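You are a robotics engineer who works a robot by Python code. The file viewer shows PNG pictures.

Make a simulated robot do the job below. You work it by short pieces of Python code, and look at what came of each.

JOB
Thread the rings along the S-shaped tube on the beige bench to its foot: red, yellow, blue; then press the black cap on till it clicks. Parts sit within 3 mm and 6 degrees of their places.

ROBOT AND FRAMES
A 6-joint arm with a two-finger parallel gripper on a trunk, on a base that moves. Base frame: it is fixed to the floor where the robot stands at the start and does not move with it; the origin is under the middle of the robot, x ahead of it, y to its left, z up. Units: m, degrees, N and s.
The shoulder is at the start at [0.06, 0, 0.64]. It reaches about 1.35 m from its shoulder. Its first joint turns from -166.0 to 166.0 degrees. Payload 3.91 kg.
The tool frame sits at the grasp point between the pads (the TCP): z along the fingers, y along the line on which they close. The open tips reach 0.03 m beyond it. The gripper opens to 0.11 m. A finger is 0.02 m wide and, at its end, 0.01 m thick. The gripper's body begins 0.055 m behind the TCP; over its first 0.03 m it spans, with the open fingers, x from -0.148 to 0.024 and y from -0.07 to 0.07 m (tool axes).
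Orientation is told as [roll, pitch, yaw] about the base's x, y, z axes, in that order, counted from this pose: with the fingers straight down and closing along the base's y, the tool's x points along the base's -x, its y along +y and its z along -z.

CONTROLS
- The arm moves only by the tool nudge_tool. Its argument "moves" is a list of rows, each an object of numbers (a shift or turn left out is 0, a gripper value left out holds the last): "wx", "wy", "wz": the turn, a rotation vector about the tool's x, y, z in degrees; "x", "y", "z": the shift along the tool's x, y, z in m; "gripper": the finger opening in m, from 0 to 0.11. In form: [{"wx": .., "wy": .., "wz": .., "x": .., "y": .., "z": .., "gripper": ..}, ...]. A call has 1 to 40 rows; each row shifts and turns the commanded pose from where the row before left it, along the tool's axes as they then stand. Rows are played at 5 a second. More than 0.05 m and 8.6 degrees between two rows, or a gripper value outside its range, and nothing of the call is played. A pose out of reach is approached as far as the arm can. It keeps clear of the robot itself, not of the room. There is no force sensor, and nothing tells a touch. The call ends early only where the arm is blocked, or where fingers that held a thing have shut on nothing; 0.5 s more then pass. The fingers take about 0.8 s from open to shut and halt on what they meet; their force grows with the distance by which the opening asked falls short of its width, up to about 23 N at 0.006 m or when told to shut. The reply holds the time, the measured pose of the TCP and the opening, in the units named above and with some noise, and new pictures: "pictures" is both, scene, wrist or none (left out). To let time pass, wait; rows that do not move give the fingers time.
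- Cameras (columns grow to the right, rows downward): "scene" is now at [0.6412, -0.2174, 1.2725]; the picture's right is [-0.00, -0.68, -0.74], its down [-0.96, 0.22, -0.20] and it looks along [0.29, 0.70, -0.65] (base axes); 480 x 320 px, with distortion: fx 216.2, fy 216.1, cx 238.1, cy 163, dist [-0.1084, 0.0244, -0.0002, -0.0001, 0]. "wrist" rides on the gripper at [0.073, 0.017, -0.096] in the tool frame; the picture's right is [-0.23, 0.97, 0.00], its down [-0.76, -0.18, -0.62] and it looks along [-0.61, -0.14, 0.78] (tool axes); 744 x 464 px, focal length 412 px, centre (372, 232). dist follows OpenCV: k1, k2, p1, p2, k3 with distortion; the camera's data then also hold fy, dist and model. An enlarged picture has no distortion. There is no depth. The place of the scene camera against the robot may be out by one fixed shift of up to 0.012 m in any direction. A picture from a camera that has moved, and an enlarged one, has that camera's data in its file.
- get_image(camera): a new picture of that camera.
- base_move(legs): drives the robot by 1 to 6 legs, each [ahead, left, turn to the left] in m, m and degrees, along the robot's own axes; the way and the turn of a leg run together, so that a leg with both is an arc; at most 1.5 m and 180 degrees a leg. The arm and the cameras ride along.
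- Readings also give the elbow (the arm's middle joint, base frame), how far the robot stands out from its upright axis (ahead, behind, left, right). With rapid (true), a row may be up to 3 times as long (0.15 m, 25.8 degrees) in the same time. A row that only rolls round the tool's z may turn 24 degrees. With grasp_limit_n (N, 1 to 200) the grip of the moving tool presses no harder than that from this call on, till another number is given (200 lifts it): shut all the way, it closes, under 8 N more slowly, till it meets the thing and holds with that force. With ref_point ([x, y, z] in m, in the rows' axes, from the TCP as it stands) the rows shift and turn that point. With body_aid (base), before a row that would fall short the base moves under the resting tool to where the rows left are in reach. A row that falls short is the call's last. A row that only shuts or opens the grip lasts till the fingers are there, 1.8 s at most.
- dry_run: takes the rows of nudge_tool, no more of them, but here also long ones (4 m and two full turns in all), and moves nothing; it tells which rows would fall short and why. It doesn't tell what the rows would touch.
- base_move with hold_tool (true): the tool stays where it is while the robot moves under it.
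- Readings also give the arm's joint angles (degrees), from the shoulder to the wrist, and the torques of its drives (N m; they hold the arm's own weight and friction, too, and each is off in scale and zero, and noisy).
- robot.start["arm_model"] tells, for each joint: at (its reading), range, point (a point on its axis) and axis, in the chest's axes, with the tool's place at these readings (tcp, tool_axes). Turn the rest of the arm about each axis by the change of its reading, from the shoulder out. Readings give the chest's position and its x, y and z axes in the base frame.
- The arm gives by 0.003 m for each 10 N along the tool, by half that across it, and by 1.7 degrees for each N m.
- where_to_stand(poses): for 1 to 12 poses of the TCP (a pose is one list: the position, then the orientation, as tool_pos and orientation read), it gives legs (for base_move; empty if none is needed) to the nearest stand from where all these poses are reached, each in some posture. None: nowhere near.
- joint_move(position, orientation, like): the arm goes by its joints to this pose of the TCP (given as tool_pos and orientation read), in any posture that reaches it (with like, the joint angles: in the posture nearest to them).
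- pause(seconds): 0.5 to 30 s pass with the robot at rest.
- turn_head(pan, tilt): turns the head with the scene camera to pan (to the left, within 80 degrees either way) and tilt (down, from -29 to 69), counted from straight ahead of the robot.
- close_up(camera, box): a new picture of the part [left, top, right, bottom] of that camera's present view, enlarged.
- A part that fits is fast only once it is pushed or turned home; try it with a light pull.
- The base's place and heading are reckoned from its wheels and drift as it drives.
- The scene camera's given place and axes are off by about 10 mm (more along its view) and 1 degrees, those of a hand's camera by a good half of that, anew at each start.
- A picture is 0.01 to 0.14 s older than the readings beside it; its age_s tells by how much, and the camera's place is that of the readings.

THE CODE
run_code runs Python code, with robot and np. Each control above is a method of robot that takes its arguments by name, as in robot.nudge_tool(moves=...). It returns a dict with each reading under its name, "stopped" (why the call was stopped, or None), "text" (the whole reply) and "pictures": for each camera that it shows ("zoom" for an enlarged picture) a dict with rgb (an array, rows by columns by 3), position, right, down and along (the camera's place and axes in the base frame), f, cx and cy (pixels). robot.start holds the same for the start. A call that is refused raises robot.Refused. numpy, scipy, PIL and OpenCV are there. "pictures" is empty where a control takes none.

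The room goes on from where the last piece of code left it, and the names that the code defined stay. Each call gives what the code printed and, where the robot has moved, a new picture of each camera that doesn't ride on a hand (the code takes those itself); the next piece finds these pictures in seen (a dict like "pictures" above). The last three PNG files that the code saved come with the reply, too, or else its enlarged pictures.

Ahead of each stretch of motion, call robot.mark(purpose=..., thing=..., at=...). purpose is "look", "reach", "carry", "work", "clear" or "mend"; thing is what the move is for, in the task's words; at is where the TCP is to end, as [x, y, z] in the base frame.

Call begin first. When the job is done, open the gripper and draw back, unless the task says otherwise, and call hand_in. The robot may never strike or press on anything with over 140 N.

Request:
begin()

```text
The code runs in /workdir/runs/start0.
time_s: 0.0
tool_pos: [0.4977, -0.2942, 1.2131]
orientation: [0.1, 0.1, 0.0]
grip_width: 0.1099
joint angles: [34.0, -3.7, 0.0, 78.8, 0.0, 104.9, -34.0]
joint torques: [-1.5, -17.75, 1.53, -18.26, -0.03, -0.24, 0.24]
elbow: [0.0668, -0.0045, 1.2328]
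robot x, y, heading: [-0.0002, 0.0007, -0.1]
stands out: [0.648, 0.305, 0.305, 0.365]
chest position: [0.0615, 0.0015, 0.6393]
chest axes: [[1.0, 0.0, -0.0023], [0.0, 1.0, 0.0009], [0.0023, -0.0009, 1.0]]
head pan, tilt: [47.4, -17.1]
at 0 s; pictures: scene
```

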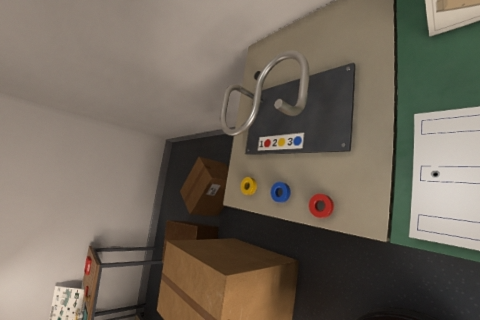

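```python
import json
from PIL import Image
s=robot.start
for k,v in s.items():
    if k!='pictures': print(k,':',v)
for c,p in s['pictures'].items():
    print(c,{k:v for k,v in p.items() if k!='rgb'})
def save(p,name,sc=1):
    im=Image.fromarray(np.asarray(p['rgb'] if isinstance(p,dict) else p).astype(np.uint8))
    if sc!=1: im=im.resize((int(im.width*sc),int(im.height*sc)),Image.LANCZOS)
    im.save(name)
r=robot.get_image(camera='wrist'); w0=r['pictures']['wrist']; print(r['text']); print({k:v for k,v in w0.items() if k!='rgb'})
save(w0,'w0.png')
r=robot.get_image(camera='scene'); s0=r['pictures']['scene']; save(s0,'s0.png',2.5)
r=robot.close_up(camera='scene',box=[200,30,380,230]); z0=r['pictures']['zoom']; print(r['text']); print({k:v for k,v in z0.items() if k!='rgb'}, z0['rgb'].shape)
save(z0,'z0.png')
```

```text
stopped : None
text : time_s: 0.0
tool_pos: [0.4977, -0.2942, 1.2131]
orientation: [0.1, 0.1, 0.0]
grip_width: 0.1099
joint angles: [34.0, -3.7, 0.0, 78.8, 0.0, 104.9, -34.0]
joint torques: [-1.5, -17.75, 1.53, -18.26, -0.03, -0.24, 0.24]
elbow: [0.0668, -0.0045, 1.2328]
robot x, y, heading: [-0.0002, 0.0007, -0.1]
stands out: [0.648, 0.305, 0.305, 0.365]
chest position: [0.0615, 0.0015, 0.6393]
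chest axes: [[1.0, 0.0, -0.0023], [0.0, 1.0, 0.0009], [0.0023, -0.0009, 1.0]]
head pan, tilt: [47.4, -17.1]
time_s : 0.0
tool_pos : [0.4977, -0.2942, 1.2131]
orientation : [0.1, 0.1, 0.0]
grip_width : 0.1099
joint angles : [34.0, -3.7, 0.0, 78.8, 0.0, 104.9, -34.0]
joint torques : [-1.5, -17.75, 1.53, -18.26, -0.03, -0.24, 0.24]
elbow : [0.0668, -0.0045, 1.2328]
robot x, y, heading : [-0.0002, 0.0007, -0.1]
stands out : [0.648, 0.305, 0.305, 0.365]
chest position : [0.0615, 0.0015, 0.6393]
chest axes : [[1.0, 0.0, -0.0023], [0.0, 1.0, 0.0009], [0.0023, -0.0009, 1.0]]
head pan, tilt : [47.4, -17.1]
arm_model : {'at': [34.01, -3.72, 0.0, 78.78, 0.04, 104.88, -33.99], 'range': [[-164.0, 164.0], [-84.0, 118.0], [0.0, 0.0], [2.0, 147.0], [-164.0, 164.0], [-115.0, 115.0], [-172.0, 172.0]], 'point': [[-0.0011, 0.0005, -0.1493], [-0.0015, 0.0006, 0.0007], [-0.0115, 0.0072, 0.1781], [0.0035, -0.0032, 0.5952], [0.1337, -0.091, 0.6854], [0.4315, -0.292, 0.7822], [0.4317, -0.2921, 0.7122]], 'axis': [[0.0023, -0.0009, -1.0], [0.5593, 0.829, 0.0005], [0.0, 0.0, 0.0], [0.5593, 0.829, 0.0005], [0.8004, -0.5401, 0.2601], [0.5591, 0.8291, 0.0012], [0.0035, -0.0009, -1.0]], 'slides': [False, False, False, False, False, False, False], 'tcp': [0.4322, -0.2922, 0.5772], 'tool_axes': [[-1.0, 0.0, -0.0035], [0.0, 1.0, -0.0009], [0.0035, -0.0009, -1.0]]}
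scene {'position': array([ 0.6412, -0.2174,  1.2725]), 'right': array([-0.0009, -0.6756, -0.7373]), 'down': array([-0.9561,  0.2166, -0.1973]), 'along': array([ 0.293 ,  0.7048, -0.6461]), 'f': 216.2, 'cx': 238.1, 'cy': 163.0, 'fy': 216.1, 'dist': array([-1.084e-01,  2.440e-02, -2.000e-04, -1.000e-04,  0.000e+00]), 'model': 'radial', 'age_s': 0.041}
wrist {'position': array([ 0.4261, -0.2767,  1.3093]), 'right': array([0.2271, 0.9738, 0.0014]), 'down': array([ 0.7624, -0.1787,  0.622 ]), 'along': array([ 0.606 , -0.1402, -0.7831]), 'f': 411.9, 'cx': 372.0, 'cy': 232.0, 'age_s': 0.026}
taken
{'position': array([ 0.4261, -0.2767,  1.3093]), 'right': array([0.2271, 0.9738, 0.0014]), 'down': array([ 0.7624, -0.1787,  0.622 ]), 'along': array([ 0.606 , -0.1402, -0.7831]), 'f': 411.9, 'cx': 372.0, 'cy': 232.0, 'age_s': 0.026}
1.48 times; it has an f, cx and cy of its own
{'position': array([ 0.6412, -0.2174,  1.2725]), 'right': array([-0.0009, -0.6756, -0.7373]), 'down': array([-0.9561,  0.2166, -0.1973]), 'along': array([ 0.293 ,  0.7048, -0.6461]), 'f': 320.6, 'cx': 154.9, 'cy': 214.6, 'age_s': 0.041} (320, 480, 3)
at 0 s; pictures: w0.png, s0.png, z0.png
```

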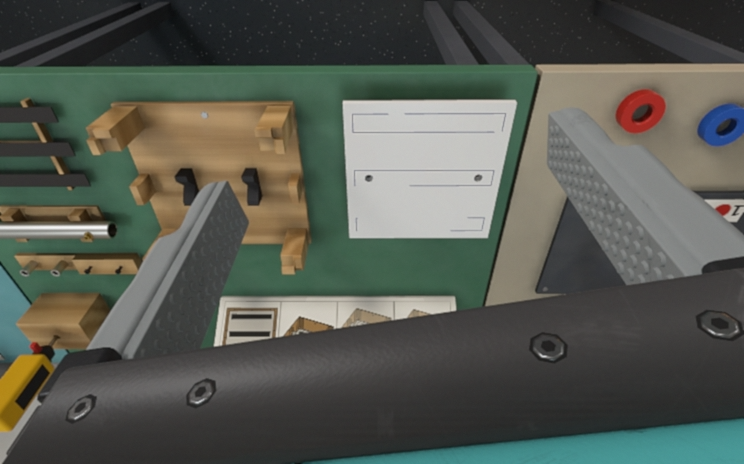

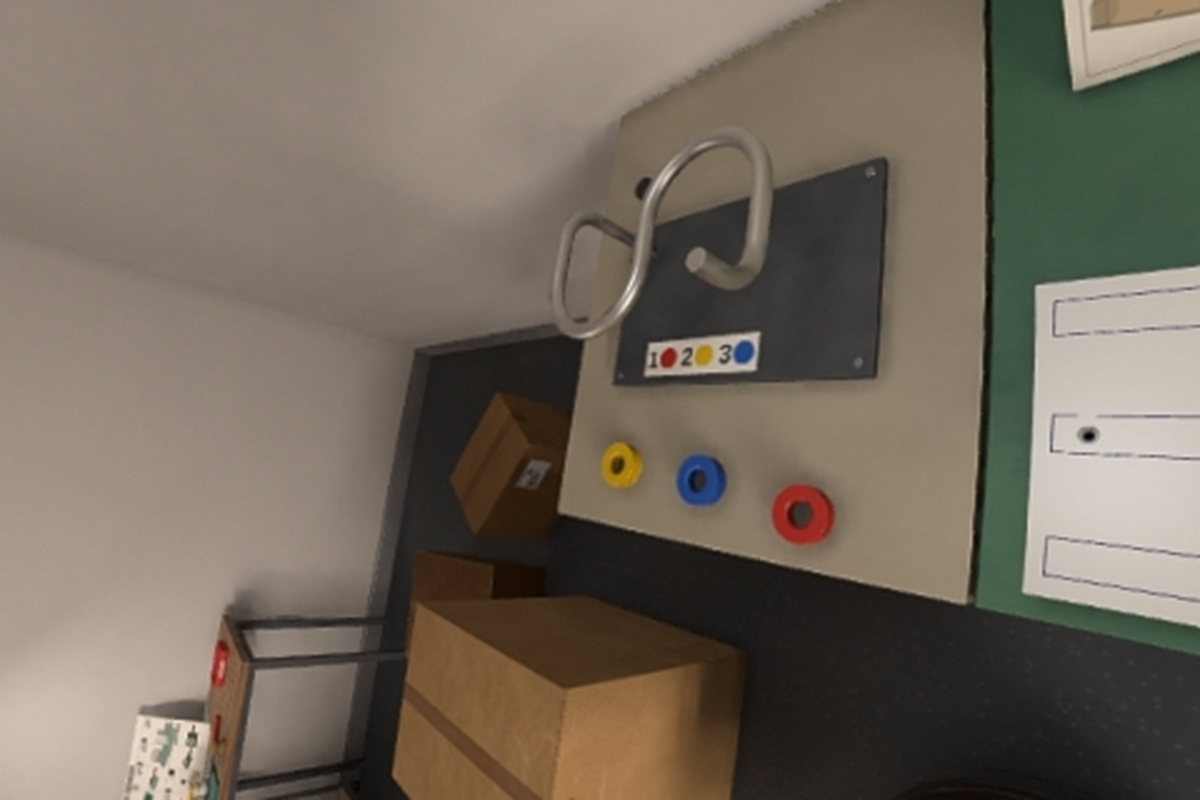

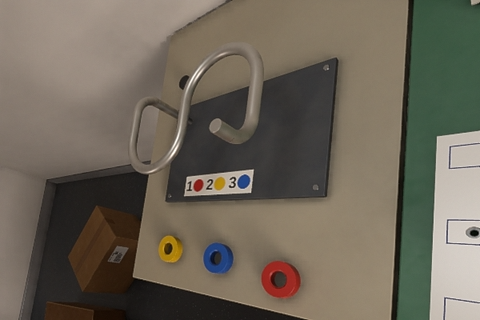

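```python
import cv2, pickle
from scipy.spatial.transform import Rotation as Rot
np.set_printoptions(precision=4,suppress=True,linewidth=160)
def camR(p):
    R=np.array([p['right'],p['down'],p['along']],float).T
    u,_,vt=np.linalg.svd(R); return u@vt
def ray(p,u,v):
    if 'dist' in p and p['dist'] is not None:
        K=np.array([[p['f'],0,p['cx']],[0,p.get('fy',p['f']),p['cy']],[0,0,1]])
        x,y=cv2.undistortPoints(np.array([[[u,v]]],float),K,np.array(p['dist']))[0,0]
    else: x,y=(u-p['cx'])/p['f'],(v-p['cy'])/p['f']
    d=camR(p)@np.array([x,y,1.]); return np.array(p['position'],float),d/np.linalg.norm(d)
def proj(p,X):
    X=np.atleast_2d(X); c=(X-p['position'])@camR(p); x=c[:,0]/c[:,2]; y=c[:,1]/c[:,2]
    if 'dist' in p and p['dist'] is not None:
        k1,k2,p1,p2,k3=p['dist']; r2=x*x+y*y; g=1+k1*r2+k2*r2**2+k3*r2**3
        x,y=x*g+2*p1*x*y+p2*(r2+2*x*x), y*g+p1*(r2+2*y*y)+2*p2*x*y
    return np.c_[p['f']*x+p['cx'],p.get('fy',p['f'])*y+p['cy']]
def onz(p,u,v,z):
    o,d=ray(p,u,v); return o+d*(z-o[2])/d[2]
def tri(obs):
    A=np.zeros((3,3));b=np.zeros(3);rs=[ray(*o) for o in obs]
    for o,d in rs:
        M=np.eye(3)-np.outer(d,d);A+=M;b+=M@o
    X=np.linalg.solve(A,b)
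    return X,[float(np.linalg.norm(np.cross(X-o,d))) for o,d in rs]
def mosaic(cam,box,zoom,sc=None):
    W,H=(480,320) if cam=='scene' else (744,464)
    tw,th=W/zoom,H/zoom
    nx=max(1,int(np.ceil((box[2]-box[0]-tw)/(tw*0.85)))+1); ny=max(1,int(np.ceil((box[3]-box[1]-th)/(th*0.85)))+1)
    tiles=[]
    for y in np.linspace(box[1],max(box[1],box[3]-th),ny):
        for x in np.linspace(box[0],max(box[0],box[2]-tw),nx):
            x=min(x,W-tw);y=min(y,H-th)
            tiles.append(robot.close_up(camera=cam,box=[float(x),float(y),float(x+tw),float(y+th)])['pictures']['zoom'])
    f=np.median([t['f'] for t in tiles])
    x0=min(-t['cx']/t['f'] for t in tiles);x1=max((t['rgb'].shape[1]-t['cx'])/t['f'] for t in tiles)
    y0=min(-t['cy']/t['f'] for t in tiles);y1=max((t['rgb'].shape[0]-t['cy'])/t['f'] for t in tiles)
    w,h=int((x1-x0)*f),int((y1-y0)*f); cx,cy=-x0*f,-y0*f
    acc=np.zeros((h,w,3));wt=np.zeros((h,w))
    for t in tiles:
        k=f/t['f'];M=np.array([[k,0,cx-k*t['cx']],[0,k,cy-k*t['cy']]])
        hh,ww=t['rgb'].shape[:2]
        m=np.minimum(np.minimum(np.arange(hh),np.arange(hh)[::-1])[:,None],np.minimum(np.arange(ww),np.arange(ww)[::-1])[None,:]).astype(np.float32).clip(0,30)
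        mm=cv2.warpAffine(m,M,(w,h));acc+=cv2.warpAffine(t['rgb'].astype(np.float32),M,(w,h),borderMode=cv2.BORDER_REPLICATE)*mm[...,None];wt+=mm
    out={k:np.mean([t[k] for t in tiles],0) for k in ('position','right','down','along')}
    out.update(f=f,cx=cx,cy=cy,rgb=(acc/np.maximum(wt,1e-6)[...,None]).clip(0,255).astype(np.uint8))
    return out
S0=mosaic('scene',[205,35,375,225],5)
print(S0['rgb'].shape,{k:v for k,v in S0.items() if k!='rgb'})
save(S0,'S0.png')
W0=mosaic('wrist',[330,50,744,310],3)
print(W0['rgb'].shape,{k:v for k,v in W0.items() if k!='rgb'})
save(W0,'W0.png')
```

```text
(954, 870, 3) {'position': array([ 0.6412, -0.2174,  1.2725]), 'right': array([-0.0009, -0.6756, -0.7373]), 'down': array([-0.9561,  0.2166, -0.1973]), 'along': array([ 0.293 ,  0.7048, -0.6461]), 'f': np.float64(1008.3), 'cx': np.float64(169.7570351000704), 'cy': np.float64(646.3268578739737)}
(779, 1241, 3) {'position': array([ 0.4261, -0.2767,  1.3093]), 'right': array([0.2271, 0.9738, 0.0014]), 'down': array([ 0.7624, -0.1787,  0.622 ]), 'along': array([ 0.606 , -0.1402, -0.7831]), 'f': np.float64(1235.5), 'cx': np.float64(126.1), 'cy': np.float64(545.9)}
at 0 s; pictures: S0.png, W0.png
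```

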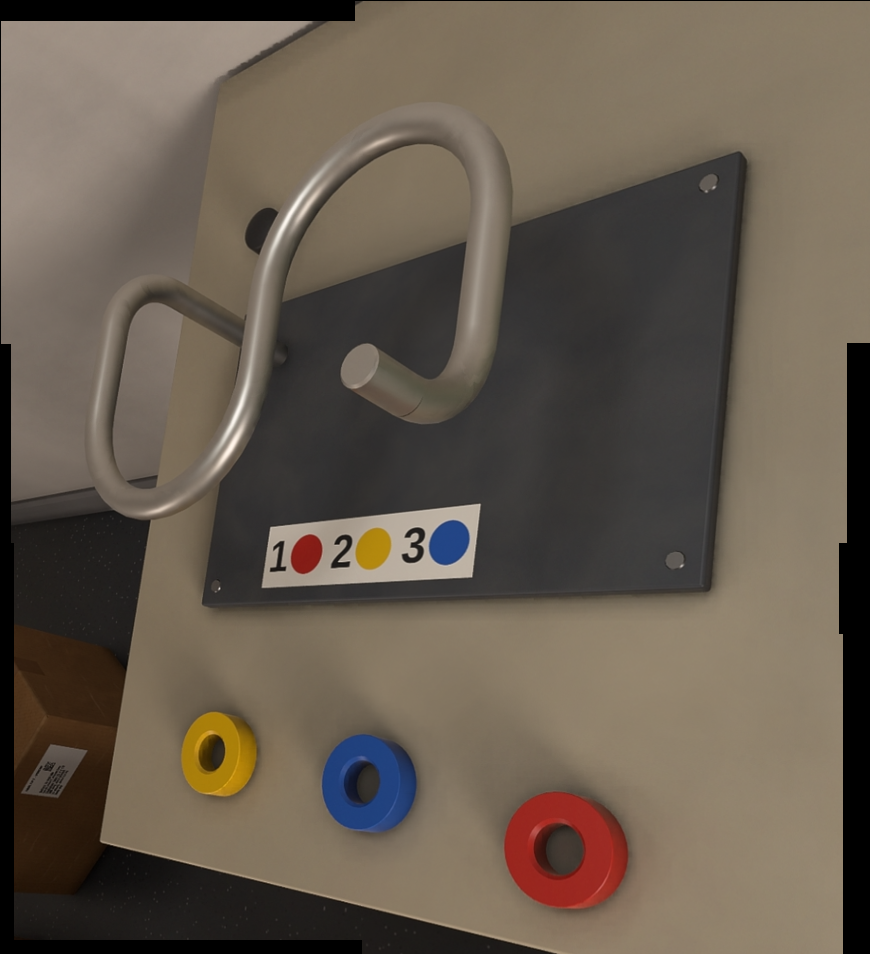

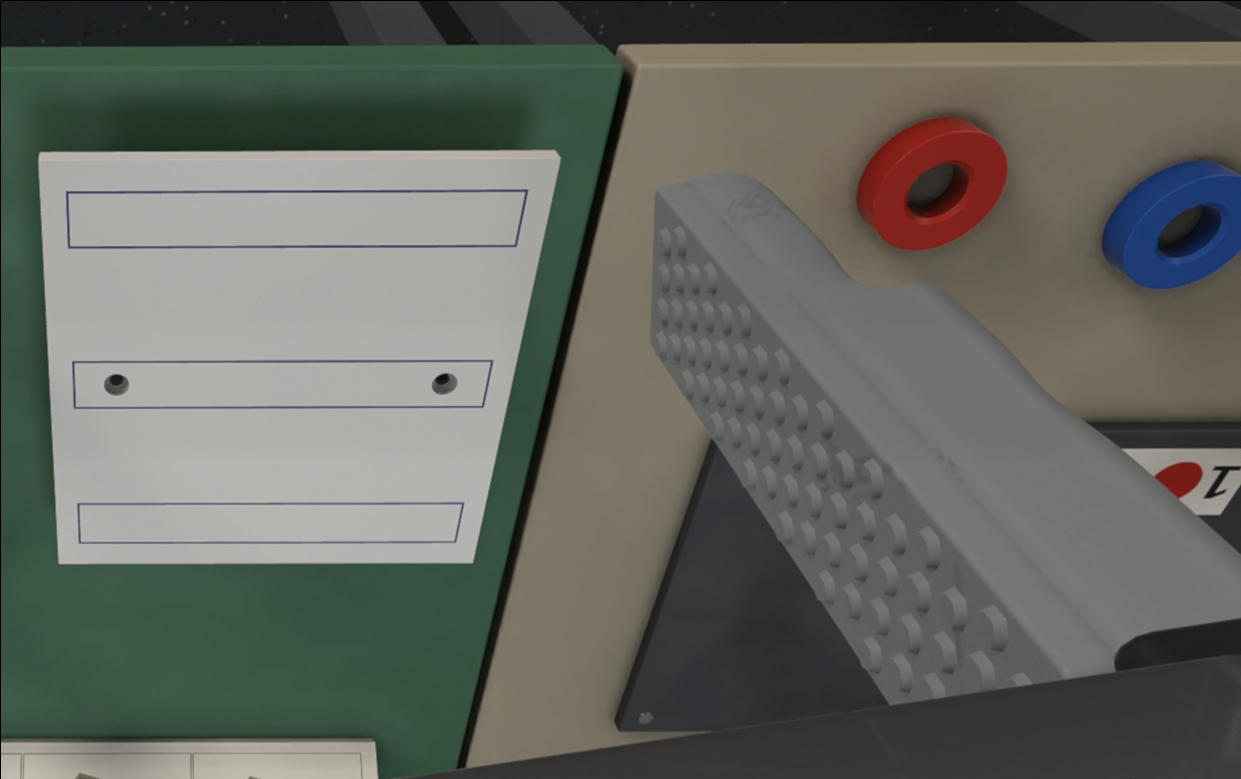

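```python
pairs={'red':((558,849),(937,190)),'blue':((362,782),(1189,230)),'screw':((708,183),(645,718)),'dot':((306,554),(1176,481)),'corner':((740,152),(620,730))}
for k,(a,b) in pairs.items(): print(k,tri([(S0,*a),(W0,*b)]))
print(tri([(s0,388,241),(W0,636,66)]))
print(tri([(s0,435.5,174),(W0,444,383)]))
```

```text
red (array([ 0.686 , -0.0056,  0.8434]), [0.003799597201710961, 0.003799597201710817])
blue (array([0.7277, 0.0968, 0.8432]), [0.004182397354561425, 0.004182397354561382])
screw (array([ 0.9847, -0.1053,  0.8277]), [0.0025746996014227963, 0.0025746996014229134])
dot (array([0.8676, 0.1321, 0.8376]), [0.004082066187867503, 0.004082066187867526])
corner (array([ 0.993 , -0.1192,  0.8264]), [0.001789169854265446, 0.0017891698542653893])
(array([ 0.615 , -0.1192,  0.8294]), [0.002297331540285733, 0.002297331540285688])
(array([ 0.7103, -0.207 ,  0.8726]), [0.0021260534181005448, 0.0021260534181004862])
at 0 s; pictures: none, as the robot has not moved
```

```python
T0=mosaic('scene',[212,42,320,142],6)
print(T0['rgb'].shape,{k:v for k,v in T0.items() if k!='rgb'})
save(T0,'T0.png',2)
def ortho(p,z,x0,x1,y0,y1,res=0.0005):
    xs=np.arange(x1,x0,-res);ys=np.arange(y1,y0,-res)
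    X,Y=np.meshgrid(xs,ys,indexing='ij');uv=proj(p,np.c_[X.ravel(),Y.ravel(),np.full(X.size,z)]).astype(np.float32)
    return cv2.remap(p['rgb'],uv[:,0].reshape(X.shape),uv[:,1].reshape(X.shape),cv2.INTER_LINEAR)
save(ortho(S0,0.832,0.55,1.25,-0.2,0.45,0.0007),'o.png')
```

```text
(601, 661, 3) {'position': array([ 0.6412, -0.2174,  1.2725]), 'right': array([-0.0009, -0.6756, -0.7373]), 'down': array([-0.9561,  0.2166, -0.1973]), 'along': array([ 0.293 ,  0.7048, -0.6461]), 'f': np.float64(1225.4), 'cx': np.float64(162.14930093209057), 'cy': np.float64(720.6645287180793)}
at 0 s; pictures: T0.png, o.png
```

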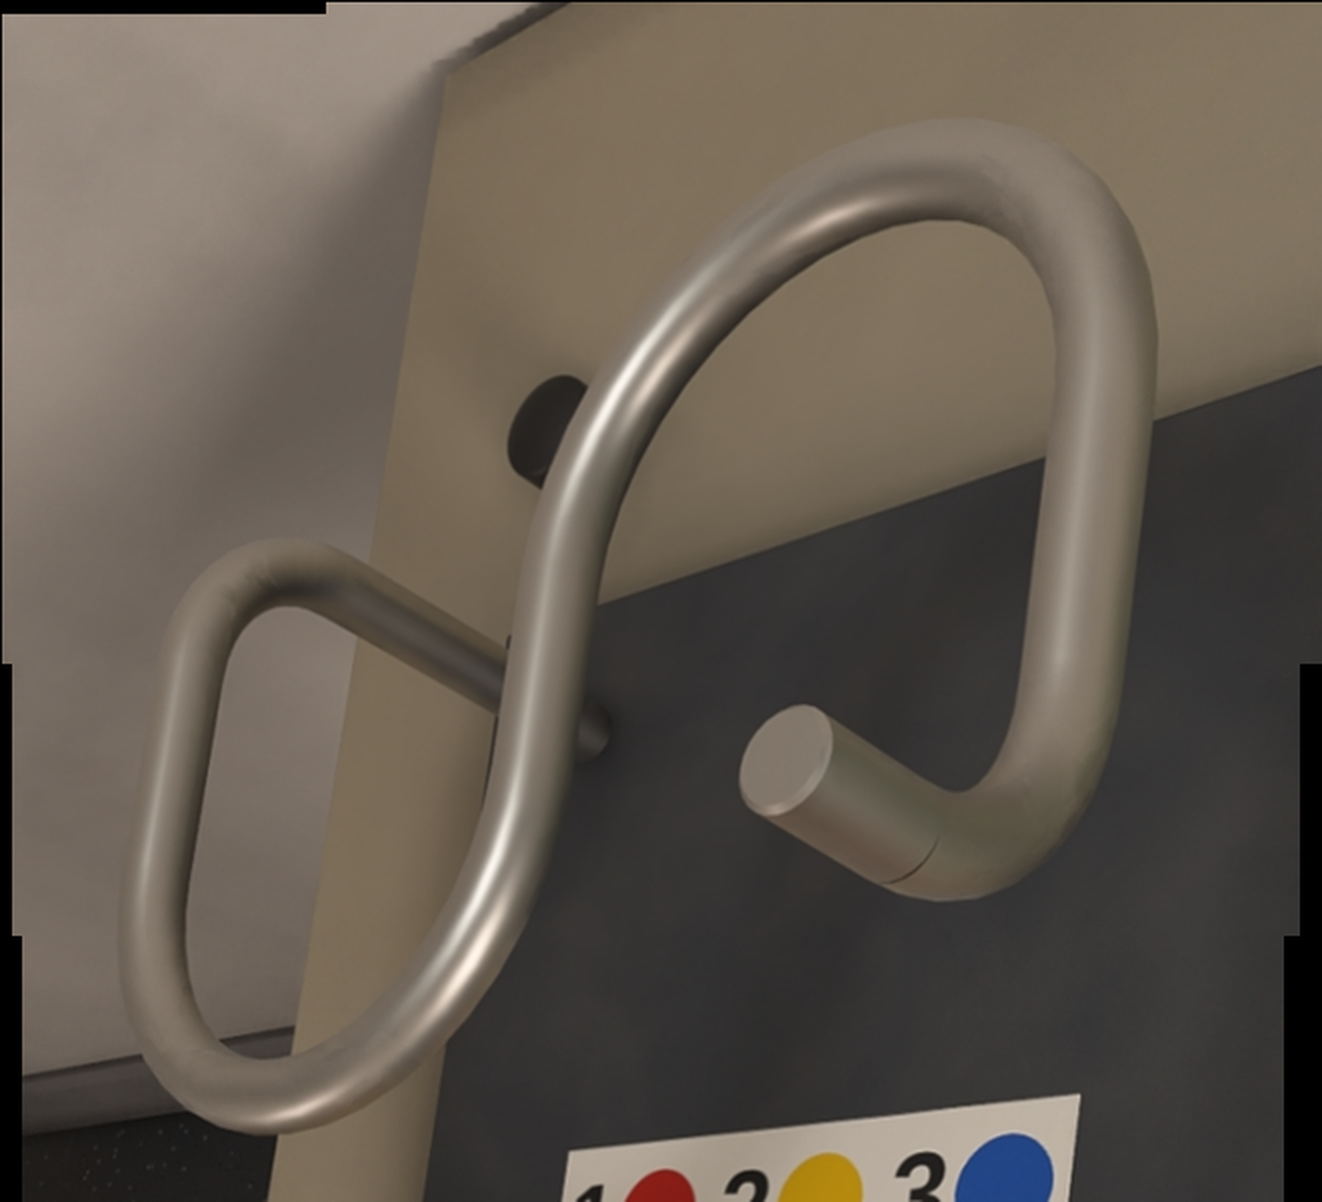

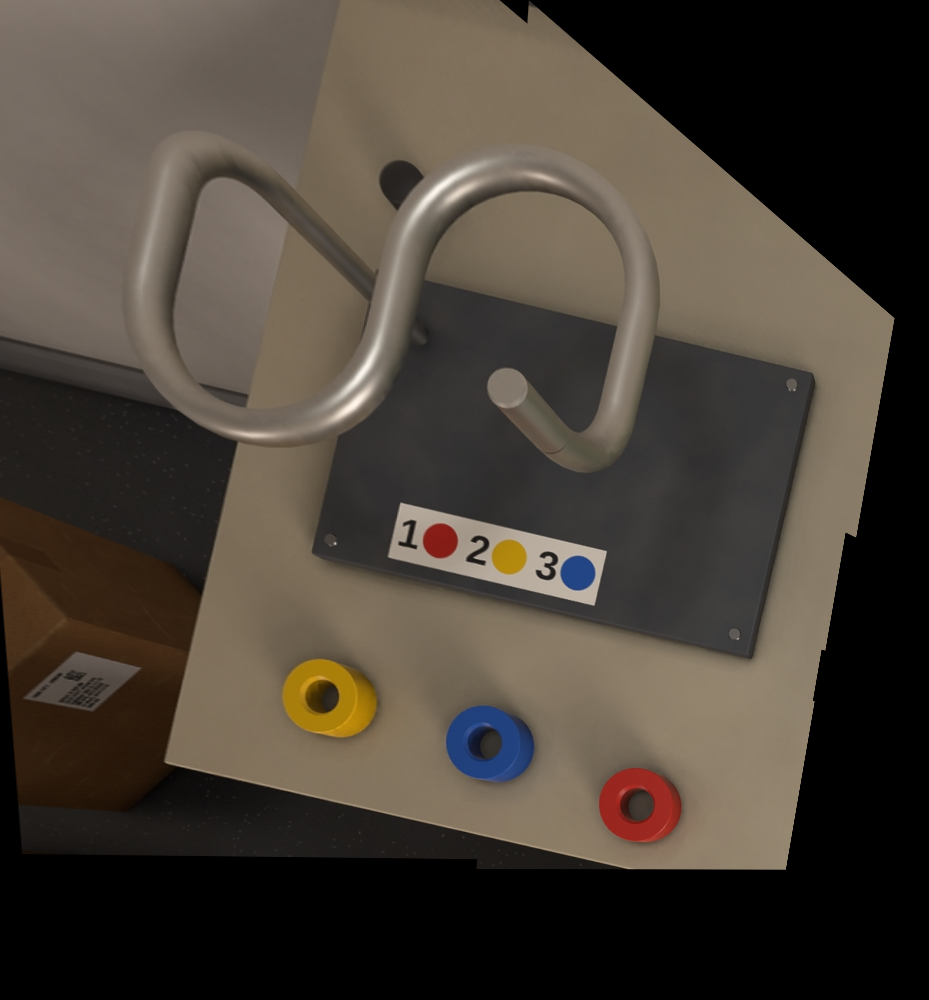

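```python
from scipy.optimize import least_squares
from scipy.ndimage import map_coordinates, gaussian_filter
# model, from the tip (s=0) to the foot.
names=['tx','ty','H','psi','T','r2','L3','Rb','L2','Ra','L1','r1','rho']
def tube(P,z0=0.832,ds=0.001,frames=False):
    tx,ty,H,psi,T,r2,L3,Rb,L2,Ra,L1,r1,rho=P[:13]
    a=np.array([np.cos(psi),np.sin(psi),0]);b=np.array([-np.sin(psi),np.cos(psi),0]);Z=np.array([0,0,1.])
    segs=[(T-r2,None),(r2*np.pi/2,-b/r2),(L3,None),(Rb*np.pi,Z/Rb),(L2,None),(Ra*np.pi,-Z/Ra),(L1,None),(r1*np.pi/2,b/r1),(H-r1-z0,None)]
    p=np.array([tx,ty,H+T]);t=-Z;pts=[p[None]];ts=[t[None]];ss=[np.zeros(1)];s=0;br=[0]
    for L,w in segs:
        n=max(2,int(abs(L)/ds)) if frames else 80
        l=np.linspace(0,L,n+1)[1:]
        if w is None: pp=p+l[:,None]*t;tt=np.tile(t,(n,1))
        else:
            k=np.linalg.norm(w);nn=np.cross(w/k,t)
            pp=p+np.sin(k*l)[:,None]/k*t+(1-np.cos(k*l))[:,None]/k*nn;tt=np.cos(k*l)[:,None]*t+np.sin(k*l)[:,None]*nn
        pts.append(pp);ts.append(tt);ss.append(s+l);s+=L;br.append(s);p=pp[-1];t=tt[-1]
    pts=np.vstack(pts);ts=np.vstack(ts);ss=np.concatenate(ss)
    return (pts,ts,ss,br) if frames else pts
def raysof(p,uv):
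    uv=np.asarray(uv,float);d=np.c_[(uv[:,0]-p['cx'])/p['f'],(uv[:,1]-p['cy'])/p['f'],np.ones(len(uv))]@camR(p).T
    return np.array(p['position']),d/np.linalg.norm(d,axis=1)[:,None]
def raydist(o,D,pts):
    Q=pts-o; E=Q[None]-(D@Q.T)[...,None]*D[:,None]
    A=E[:,:-1];B=E[:,1:]-A
    t=np.clip(-(A*B).sum(-1)/np.maximum((B*B).sum(-1),1e-14),0,1)
    return np.linalg.norm(A+t[...,None]*B,axis=-1).min(1)
e=np.array([(370,562),(505,648),(357,636),(497,714),(290,538),(220,557),(175,610),(290,605),(245,625),(226,660),(160,670),(128,870),(215,730),(190,880),(119,950),(140,1050),(200,1115),(265,1135),(350,1110),(445,1042),(525,925),(185,950),(205,1030),(260,1060),(330,1040),(400,985),(470,860),(495,740),(520,570),(570,770),(600,600),(545,485),(590,385),(700,252),(800,170),(950,118),(1080,160),(1150,280),(625,490),(680,385),(770,290),(870,232),(950,219),(1020,250),(1055,330),(1046,457),(1022,680),(1153,420),(1122,700),(1100,790),(1030,870),(950,901),(1005,750),(960,792),(830,715),(920,780),(770,820),(880,882)])/2-0.25
foot=onz(T0,585/2,728/2,0.832);print(foot)
tip=onz(T0,393,378.5,1.07);print(tip)
P0=np.array([tip[0],tip[1],1.01,np.radians(-13),0.06,0.03,0.06,0.06,0.06,0.06,0.06,0.03,0.008])
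def res(P,e):
    pts=tube(P);o,D=raysof(T0,e)
    return np.r_[(raydist(o,D,pts)-P[12])*1000,(pts[-1]-foot)[:2]*1000,(proj(T0,pts[0])[0]-[393,378.5])*0.3]
f=least_squares(res,P0,args=(e,),x_scale=0.01);P1=f.x;print(dict(zip(names,P1.round(4))),np.degrees(P1[3]),np.std(f.fun))
def sil(p,P,step=3,z0=0.832):
    pts,ts,ss,br=tube(P,z0=z0,frames=True);pts=pts[::step];ts=ts[::step]
    v=pts-p['position'];vp=v-(v*ts).sum(1)[:,None]*ts;dd=np.linalg.norm(vp,axis=1)[:,None];vp/=dd
    n=np.cross(ts,vp);sn=P[12]/dd;cs=np.sqrt(np.clip(1-sn**2,0,1))
    return pts,pts+P[12]*(n*cs-vp*sn),pts+P[12]*(-n*cs-vp*sn),ss[::step]
def draw(p,Xs,name,sc=1,col=(0,255,0),uvs=None):
    im=cv2.resize(p['rgb'],None,fx=sc,fy=sc,interpolation=cv2.INTER_CUBIC)
    for X in Xs:
        X=np.atleast_2d(X);X=X[((X-p['position'])@camR(p))[:,2]>0.01]
        for u,v in proj(p,X): 
            if abs(u)<1e4 and abs(v)<1e4: cv2.circle(im,(int(round((u+.5)*sc-.5)),int(round((v+.5)*sc-.5))),1,col,-1)
    if uvs is not None:
        for u,v in uvs: cv2.circle(im,(int(round((u+.5)*sc-.5)),int(round((v+.5)*sc-.5))),1,(255,0,255),-1)
    if name: save(im,name)
    return im
c,l,r_,_=sil(T0,P1);draw(T0,[l,r_],'fit.png',2);
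```

```text
[1.0184 0.1589 0.832 ]
[ 0.7965 -0.074   1.07  ]
{'tx': np.float64(0.8285), 'ty': np.float64(-0.044), 'H': np.float64(0.962), 'psi': np.float64(-0.2097), 'T': np.float64(0.066), 'r2': np.float64(0.0399), 'L3': np.float64(0.0492), 'Rb': np.float64(0.0595), 'L2': np.float64(0.0356), 'Ra': np.float64(0.0596), 'L1': np.float64(61.7863), 'r1': np.float64(-61.697), 'rho': np.float64(0.0075)} -12.016388460409713 0.9842955088700136
at 0 s; pictures: fit.png
```

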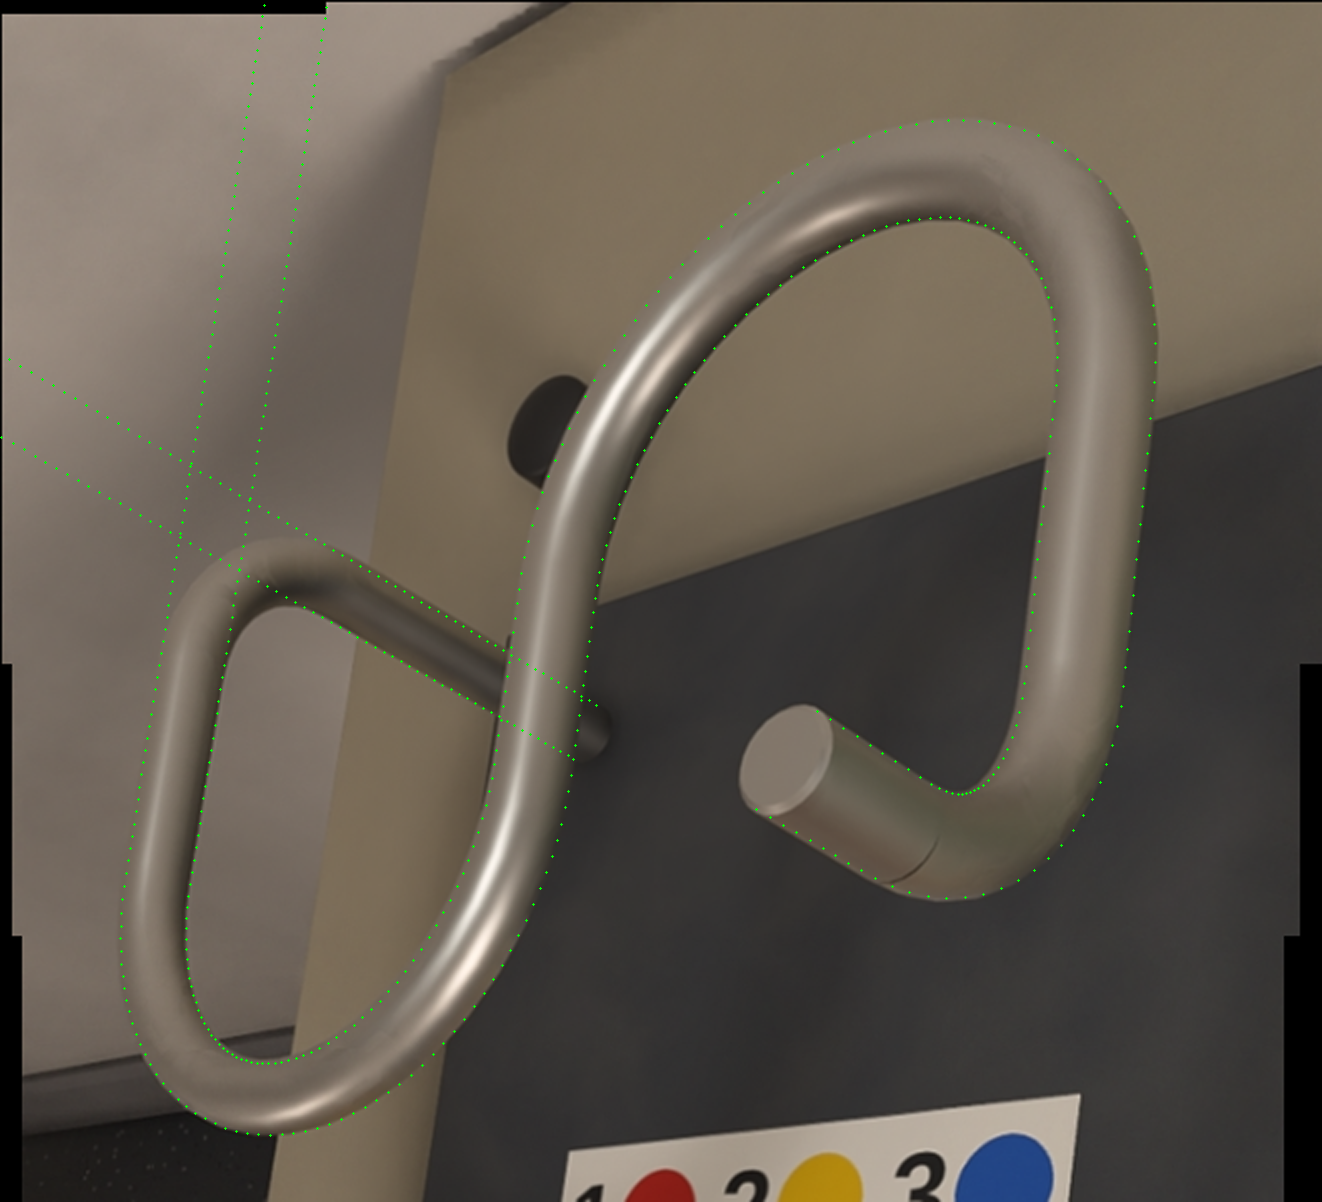

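```python
def adj(p,w=(0,0,0),t=(0,0,0)):
    q=dict(p);R=Rot.from_rotvec(w).as_matrix()@camR(p)
    q['right'],q['down'],q['along']=R.T;q['position']=np.array(p['position'])+t;return q
def snap(p,uv,nrm,rng=4,thr=3,sig=0.8):
    key=('_g',sig)
    if key not in p: p[key]=np.stack([gaussian_filter(p['rgb'][...,c].astype(float),sig) for c in range(3)])
    G=p[key];ks=np.arange(-rng,rng+.01,0.25);out=[];idx=[]
    h,w=G.shape[1:]
    for i,(a,n) in enumerate(zip(uv,nrm)):
        if not(rng+2<a[0]<w-rng-3 and rng+2<a[1]<h-rng-3): continue
        q=a+ks[:,None]*n;pr=np.stack([map_coordinates(G[c],[q[:,1],q[:,0]],order=1) for c in range(3)])
        g=np.linalg.norm(pr[:,4:]-pr[:,:-4],axis=0);j=g.argmax()
        if g[j]<thr or j in(0,len(g)-1): continue
        dj=0.5*(g[j-1]-g[j+1])/(g[j-1]-2*g[j]+g[j+1]-1e-9)
        out.append(a+(ks[j+2]+dj*.25)*n);idx.append(i)
    return np.array(out).reshape(-1,2),np.array(idx,int)
def tube_edges(p,P,rng=4,thr=4,z0=0.832):
    c,l,r_,ss=sil(p,P,z0=z0);E=[]
    for X in(l,r_):
        uv=proj(p,X);t=np.gradient(uv,axis=0);t/=np.linalg.norm(t,axis=1)[:,None]+1e-9
        E.append(snap(p,uv,np.c_[-t[:,1],t[:,0]],rng,thr)[0])
    return np.vstack(E)
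def res(x,e):
    P=x[:13];cam=adj(T0,(x[13],x[14],0));pts=tube(P);o,D=raysof(cam,e)
    return np.r_[(raydist(o,D,pts)-P[12])*1000,(proj(cam,pts[-1])[0]-[292.5,364])*0.5,(proj(cam,pts[0])[0]-[393,378.5])*0.3,x[13:]*10]
x=np.r_[P1,0,0];x[10]=0.05;x[11]=0.04
x=least_squares(res,x,args=(e,),x_scale=0.01).x;print(x)
for it in range(2):
    E0=tube_edges(adj(T0,(x[13],x[14],0)),x[:13],3)
    f=least_squares(res,x,args=(E0,),x_scale=0.01,loss='cauchy',f_scale=0.2);x=f.x
    print(dict(zip(names,x.round(4).tolist())),np.degrees(x[[3,13,14]]),np.median(abs(f.fun)),len(E0))
P1=x[:13].copy();wS=np.array([x[13],x[14],0]);cam=adj(T0,wS)
c,l,r_,_=sil(cam,P1);draw(cam,[l,r_],'fit.png',2);
R0=mosaic('scene',[235,170,340,222],6);save(R0,'R0.png',2);print(R0['rgb'].shape)
```

```text
[ 0.8273 -0.0484  0.9615 -0.2137  0.0661  0.0402  0.0487  0.0585  0.0382  0.0581  0.05    0.0398  0.0075 -0.0128 -0.0002]
{'tx': 0.8274, 'ty': -0.0467, 'H': 0.9617, 'psi': -0.2249, 'T': 0.0646, 'r2': 0.0389, 'L3': 0.0485, 'Rb': 0.0585, 'L2': 0.0382, 'Ra': 0.0586, 'L1': 0.0484, 'r1': 0.0391, 'rho': 0.0078} [-12.8876  -0.5453   0.1235] 0.06434668526452814 397
{'tx': 0.8275, 'ty': -0.0468, 'H': 0.9618, 'psi': -0.223, 'T': 0.0647, 'r2': 0.0392, 'L3': 0.0486, 'Rb': 0.0585, 'L2': 0.0381, 'Ra': 0.0586, 'L1': 0.0486, 'r1': 0.0392, 'rho': 0.0078} [-12.779   -0.551    0.0835] 0.05863968698090281 395
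(322, 630, 3)
at 0 s; pictures: fit.png, R0.png
```

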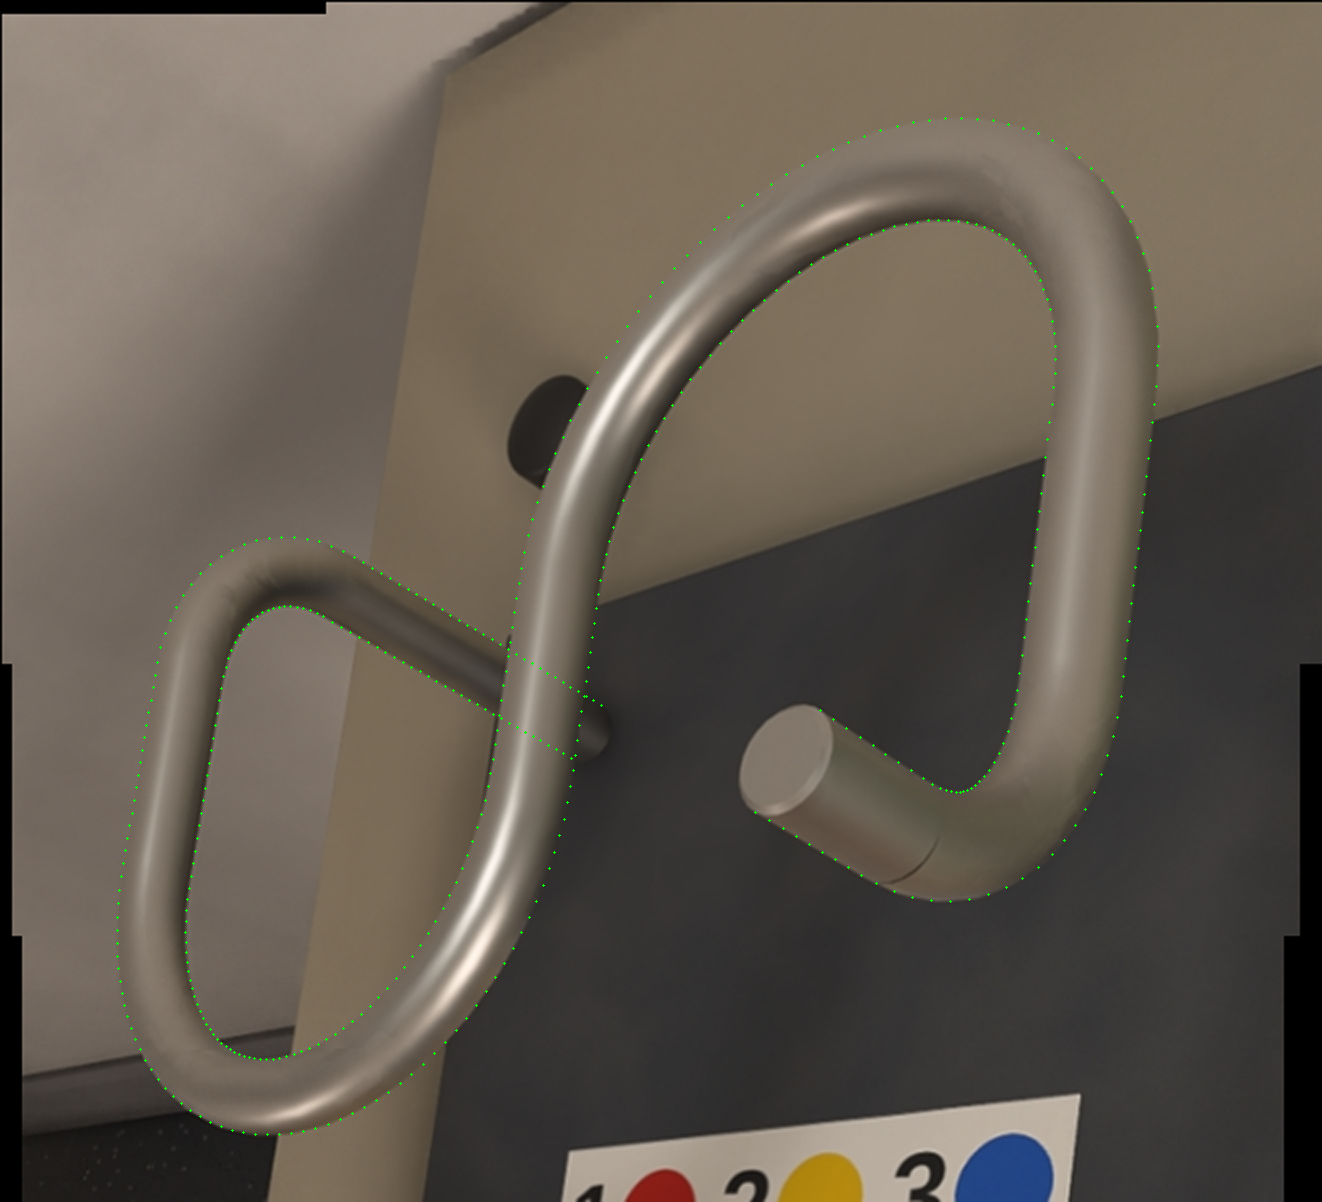

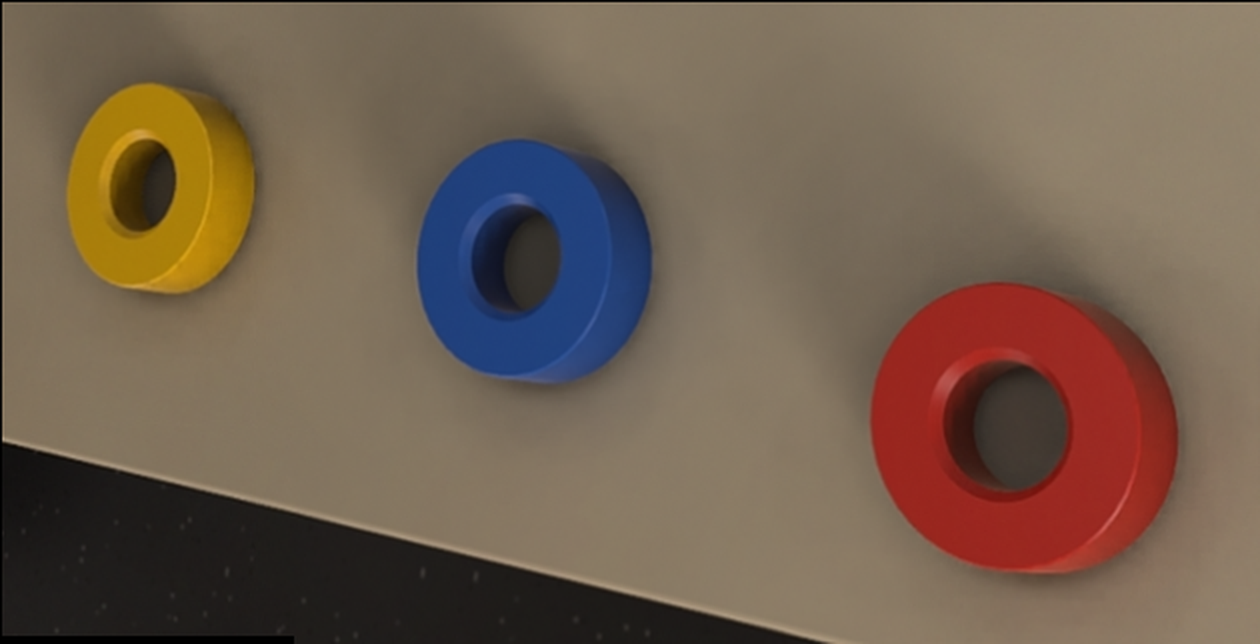

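```python
def circ(c,r,n=180,R=None):
    a=np.linspace(0,2*np.pi,n+1);q=np.c_[r*np.cos(a),r*np.sin(a),0*a]
    return np.array(c)+(q if R is None else q@R.T)
cam=adj(R0,wS)
RP={'red':dict(top=[(871,420),(900,330),(1000,282),(1100,330),(1142,440),(1120,510),(1000,571),(910,525)],bot=[(1178,435),(1160,365),(1155,515),(1100,565),(1110,315)],itop=[(944,425),(1008,360),(1070,428),(1008,492),(962,378)],ibot=[(974,425),(990,382),(990,470)]),
'blue':dict(top=[(417,260),(450,170),(520,139),(590,180),(611,260),(585,338),(510,378),(440,340)],bot=[(652,260),(635,195),(630,335),(580,378)],itop=[(471,260),(518,204),(560,258),(515,312)],ibot=[(504,262),(515,228),(512,295)]),
'yellow':dict(top=[(67,195),(90,120),(150,83),(200,120),(213,180),(195,245),(135,288),(80,255)],bot=[(255,180),(240,120),(235,255),(185,291)],itop=[(109,190),(145,140),(176,182),(140,230)],ibot=[(144,190),(152,160)])}
zb=0.824;ring0={}
for k,d in RP.items():
    def rr(x):
        out=[]
        for nm,(r,z) in dict(top=(x[2],zb+x[4]),bot=(x[2],zb),itop=(x[3],zb+x[4]-0.0015),ibot=(x[3],zb+0.0015)).items():
            o,D=raysof(cam,np.array(d[nm])/2-.25);Q=o+D*((z-o[2])/D[:,2])[:,None]
            out+=list(1000*(np.linalg.norm(Q[:,:2]-x[:2],axis=1)-r))
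        return out
    c=onz(cam,*(np.mean(d['itop'],0)/2),0.84)
    f=least_squares(rr,[c[0],c[1],.025,.011,.016],x_scale=.01);print(k,f.x,np.std(f.fun));ring0[k]=f.x
cam=adj(T0,wS)
for z in (0.85,0.86):
    print([onz(cam,u/2,v/2,z) for u,v in [(508,445),(565,376),(530,472),(525,400),(586,388)]])
camS=adj(S0,wS)
for nm,uv,z in [('bench NL',(101,841),zb),('bench FL',(220,78),zb),('far',(360,3),zb),('plate NL',(203,603),.832),('plate NR',(704,586),.832),('plate FR',(740,152),.832),('scrNL',(215,586),.833),('scrNR',(675,560),.833),('scrFR',(708,183),.833)]: print(nm,onz(camS,*uv,z))
print(tube(P1)[-1])
A=mosaic('scene',[0,0,480,320],2.5);save(A,'A.png');print(A['rgb'].shape)
C0=robot.close_up(camera='scene',box=[240,62,276,86])['pictures']['zoom'];save((255*(C0['rgb']/255.)**0.5),'C0.png',2)
```

```text
red [ 0.6854 -0.0032  0.0252  0.0116  0.0142] 0.1827518522906976
blue [0.7281 0.1007 0.0253 0.0115 0.0144] 0.156407483610732
yellow [0.7594 0.2108 0.0253 0.0115 0.0148] 0.30095832939890055
[array([1.0995, 0.1597, 0.85  ]), array([1.1091, 0.1384, 0.85  ]), array([1.0862, 0.152 , 0.85  ]), array([1.1102, 0.153 , 0.85  ]), array([1.1007, 0.1313, 0.85  ])]
[array([1.0886, 0.1507, 0.86  ]), array([1.098, 0.13 , 0.86 ]), array([1.0756, 0.1432, 0.86  ]), array([1.0991, 0.1442, 0.86  ]), array([1.0899, 0.1231, 0.86  ])]
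bench NL [0.7164 0.3323 0.824 ]
bench FL [1.2859 0.2042 0.824 ]
far [1.2496 0.0745 0.824 ]
plate NL [0.8606 0.2217 0.832 ]
plate NR [ 0.7903 -0.0787  0.832 ]
plate FR [ 0.9864 -0.1233  0.832 ]
scrNL [0.8688 0.2096 0.833 ]
scrNR [ 0.8047 -0.0692  0.833 ]
scrFR [ 0.9783 -0.1087  0.833 ]
[1.0134 0.1512 0.832 ]
(784, 1175, 3)
at 0 s; pictures: A.png, C0.png
```

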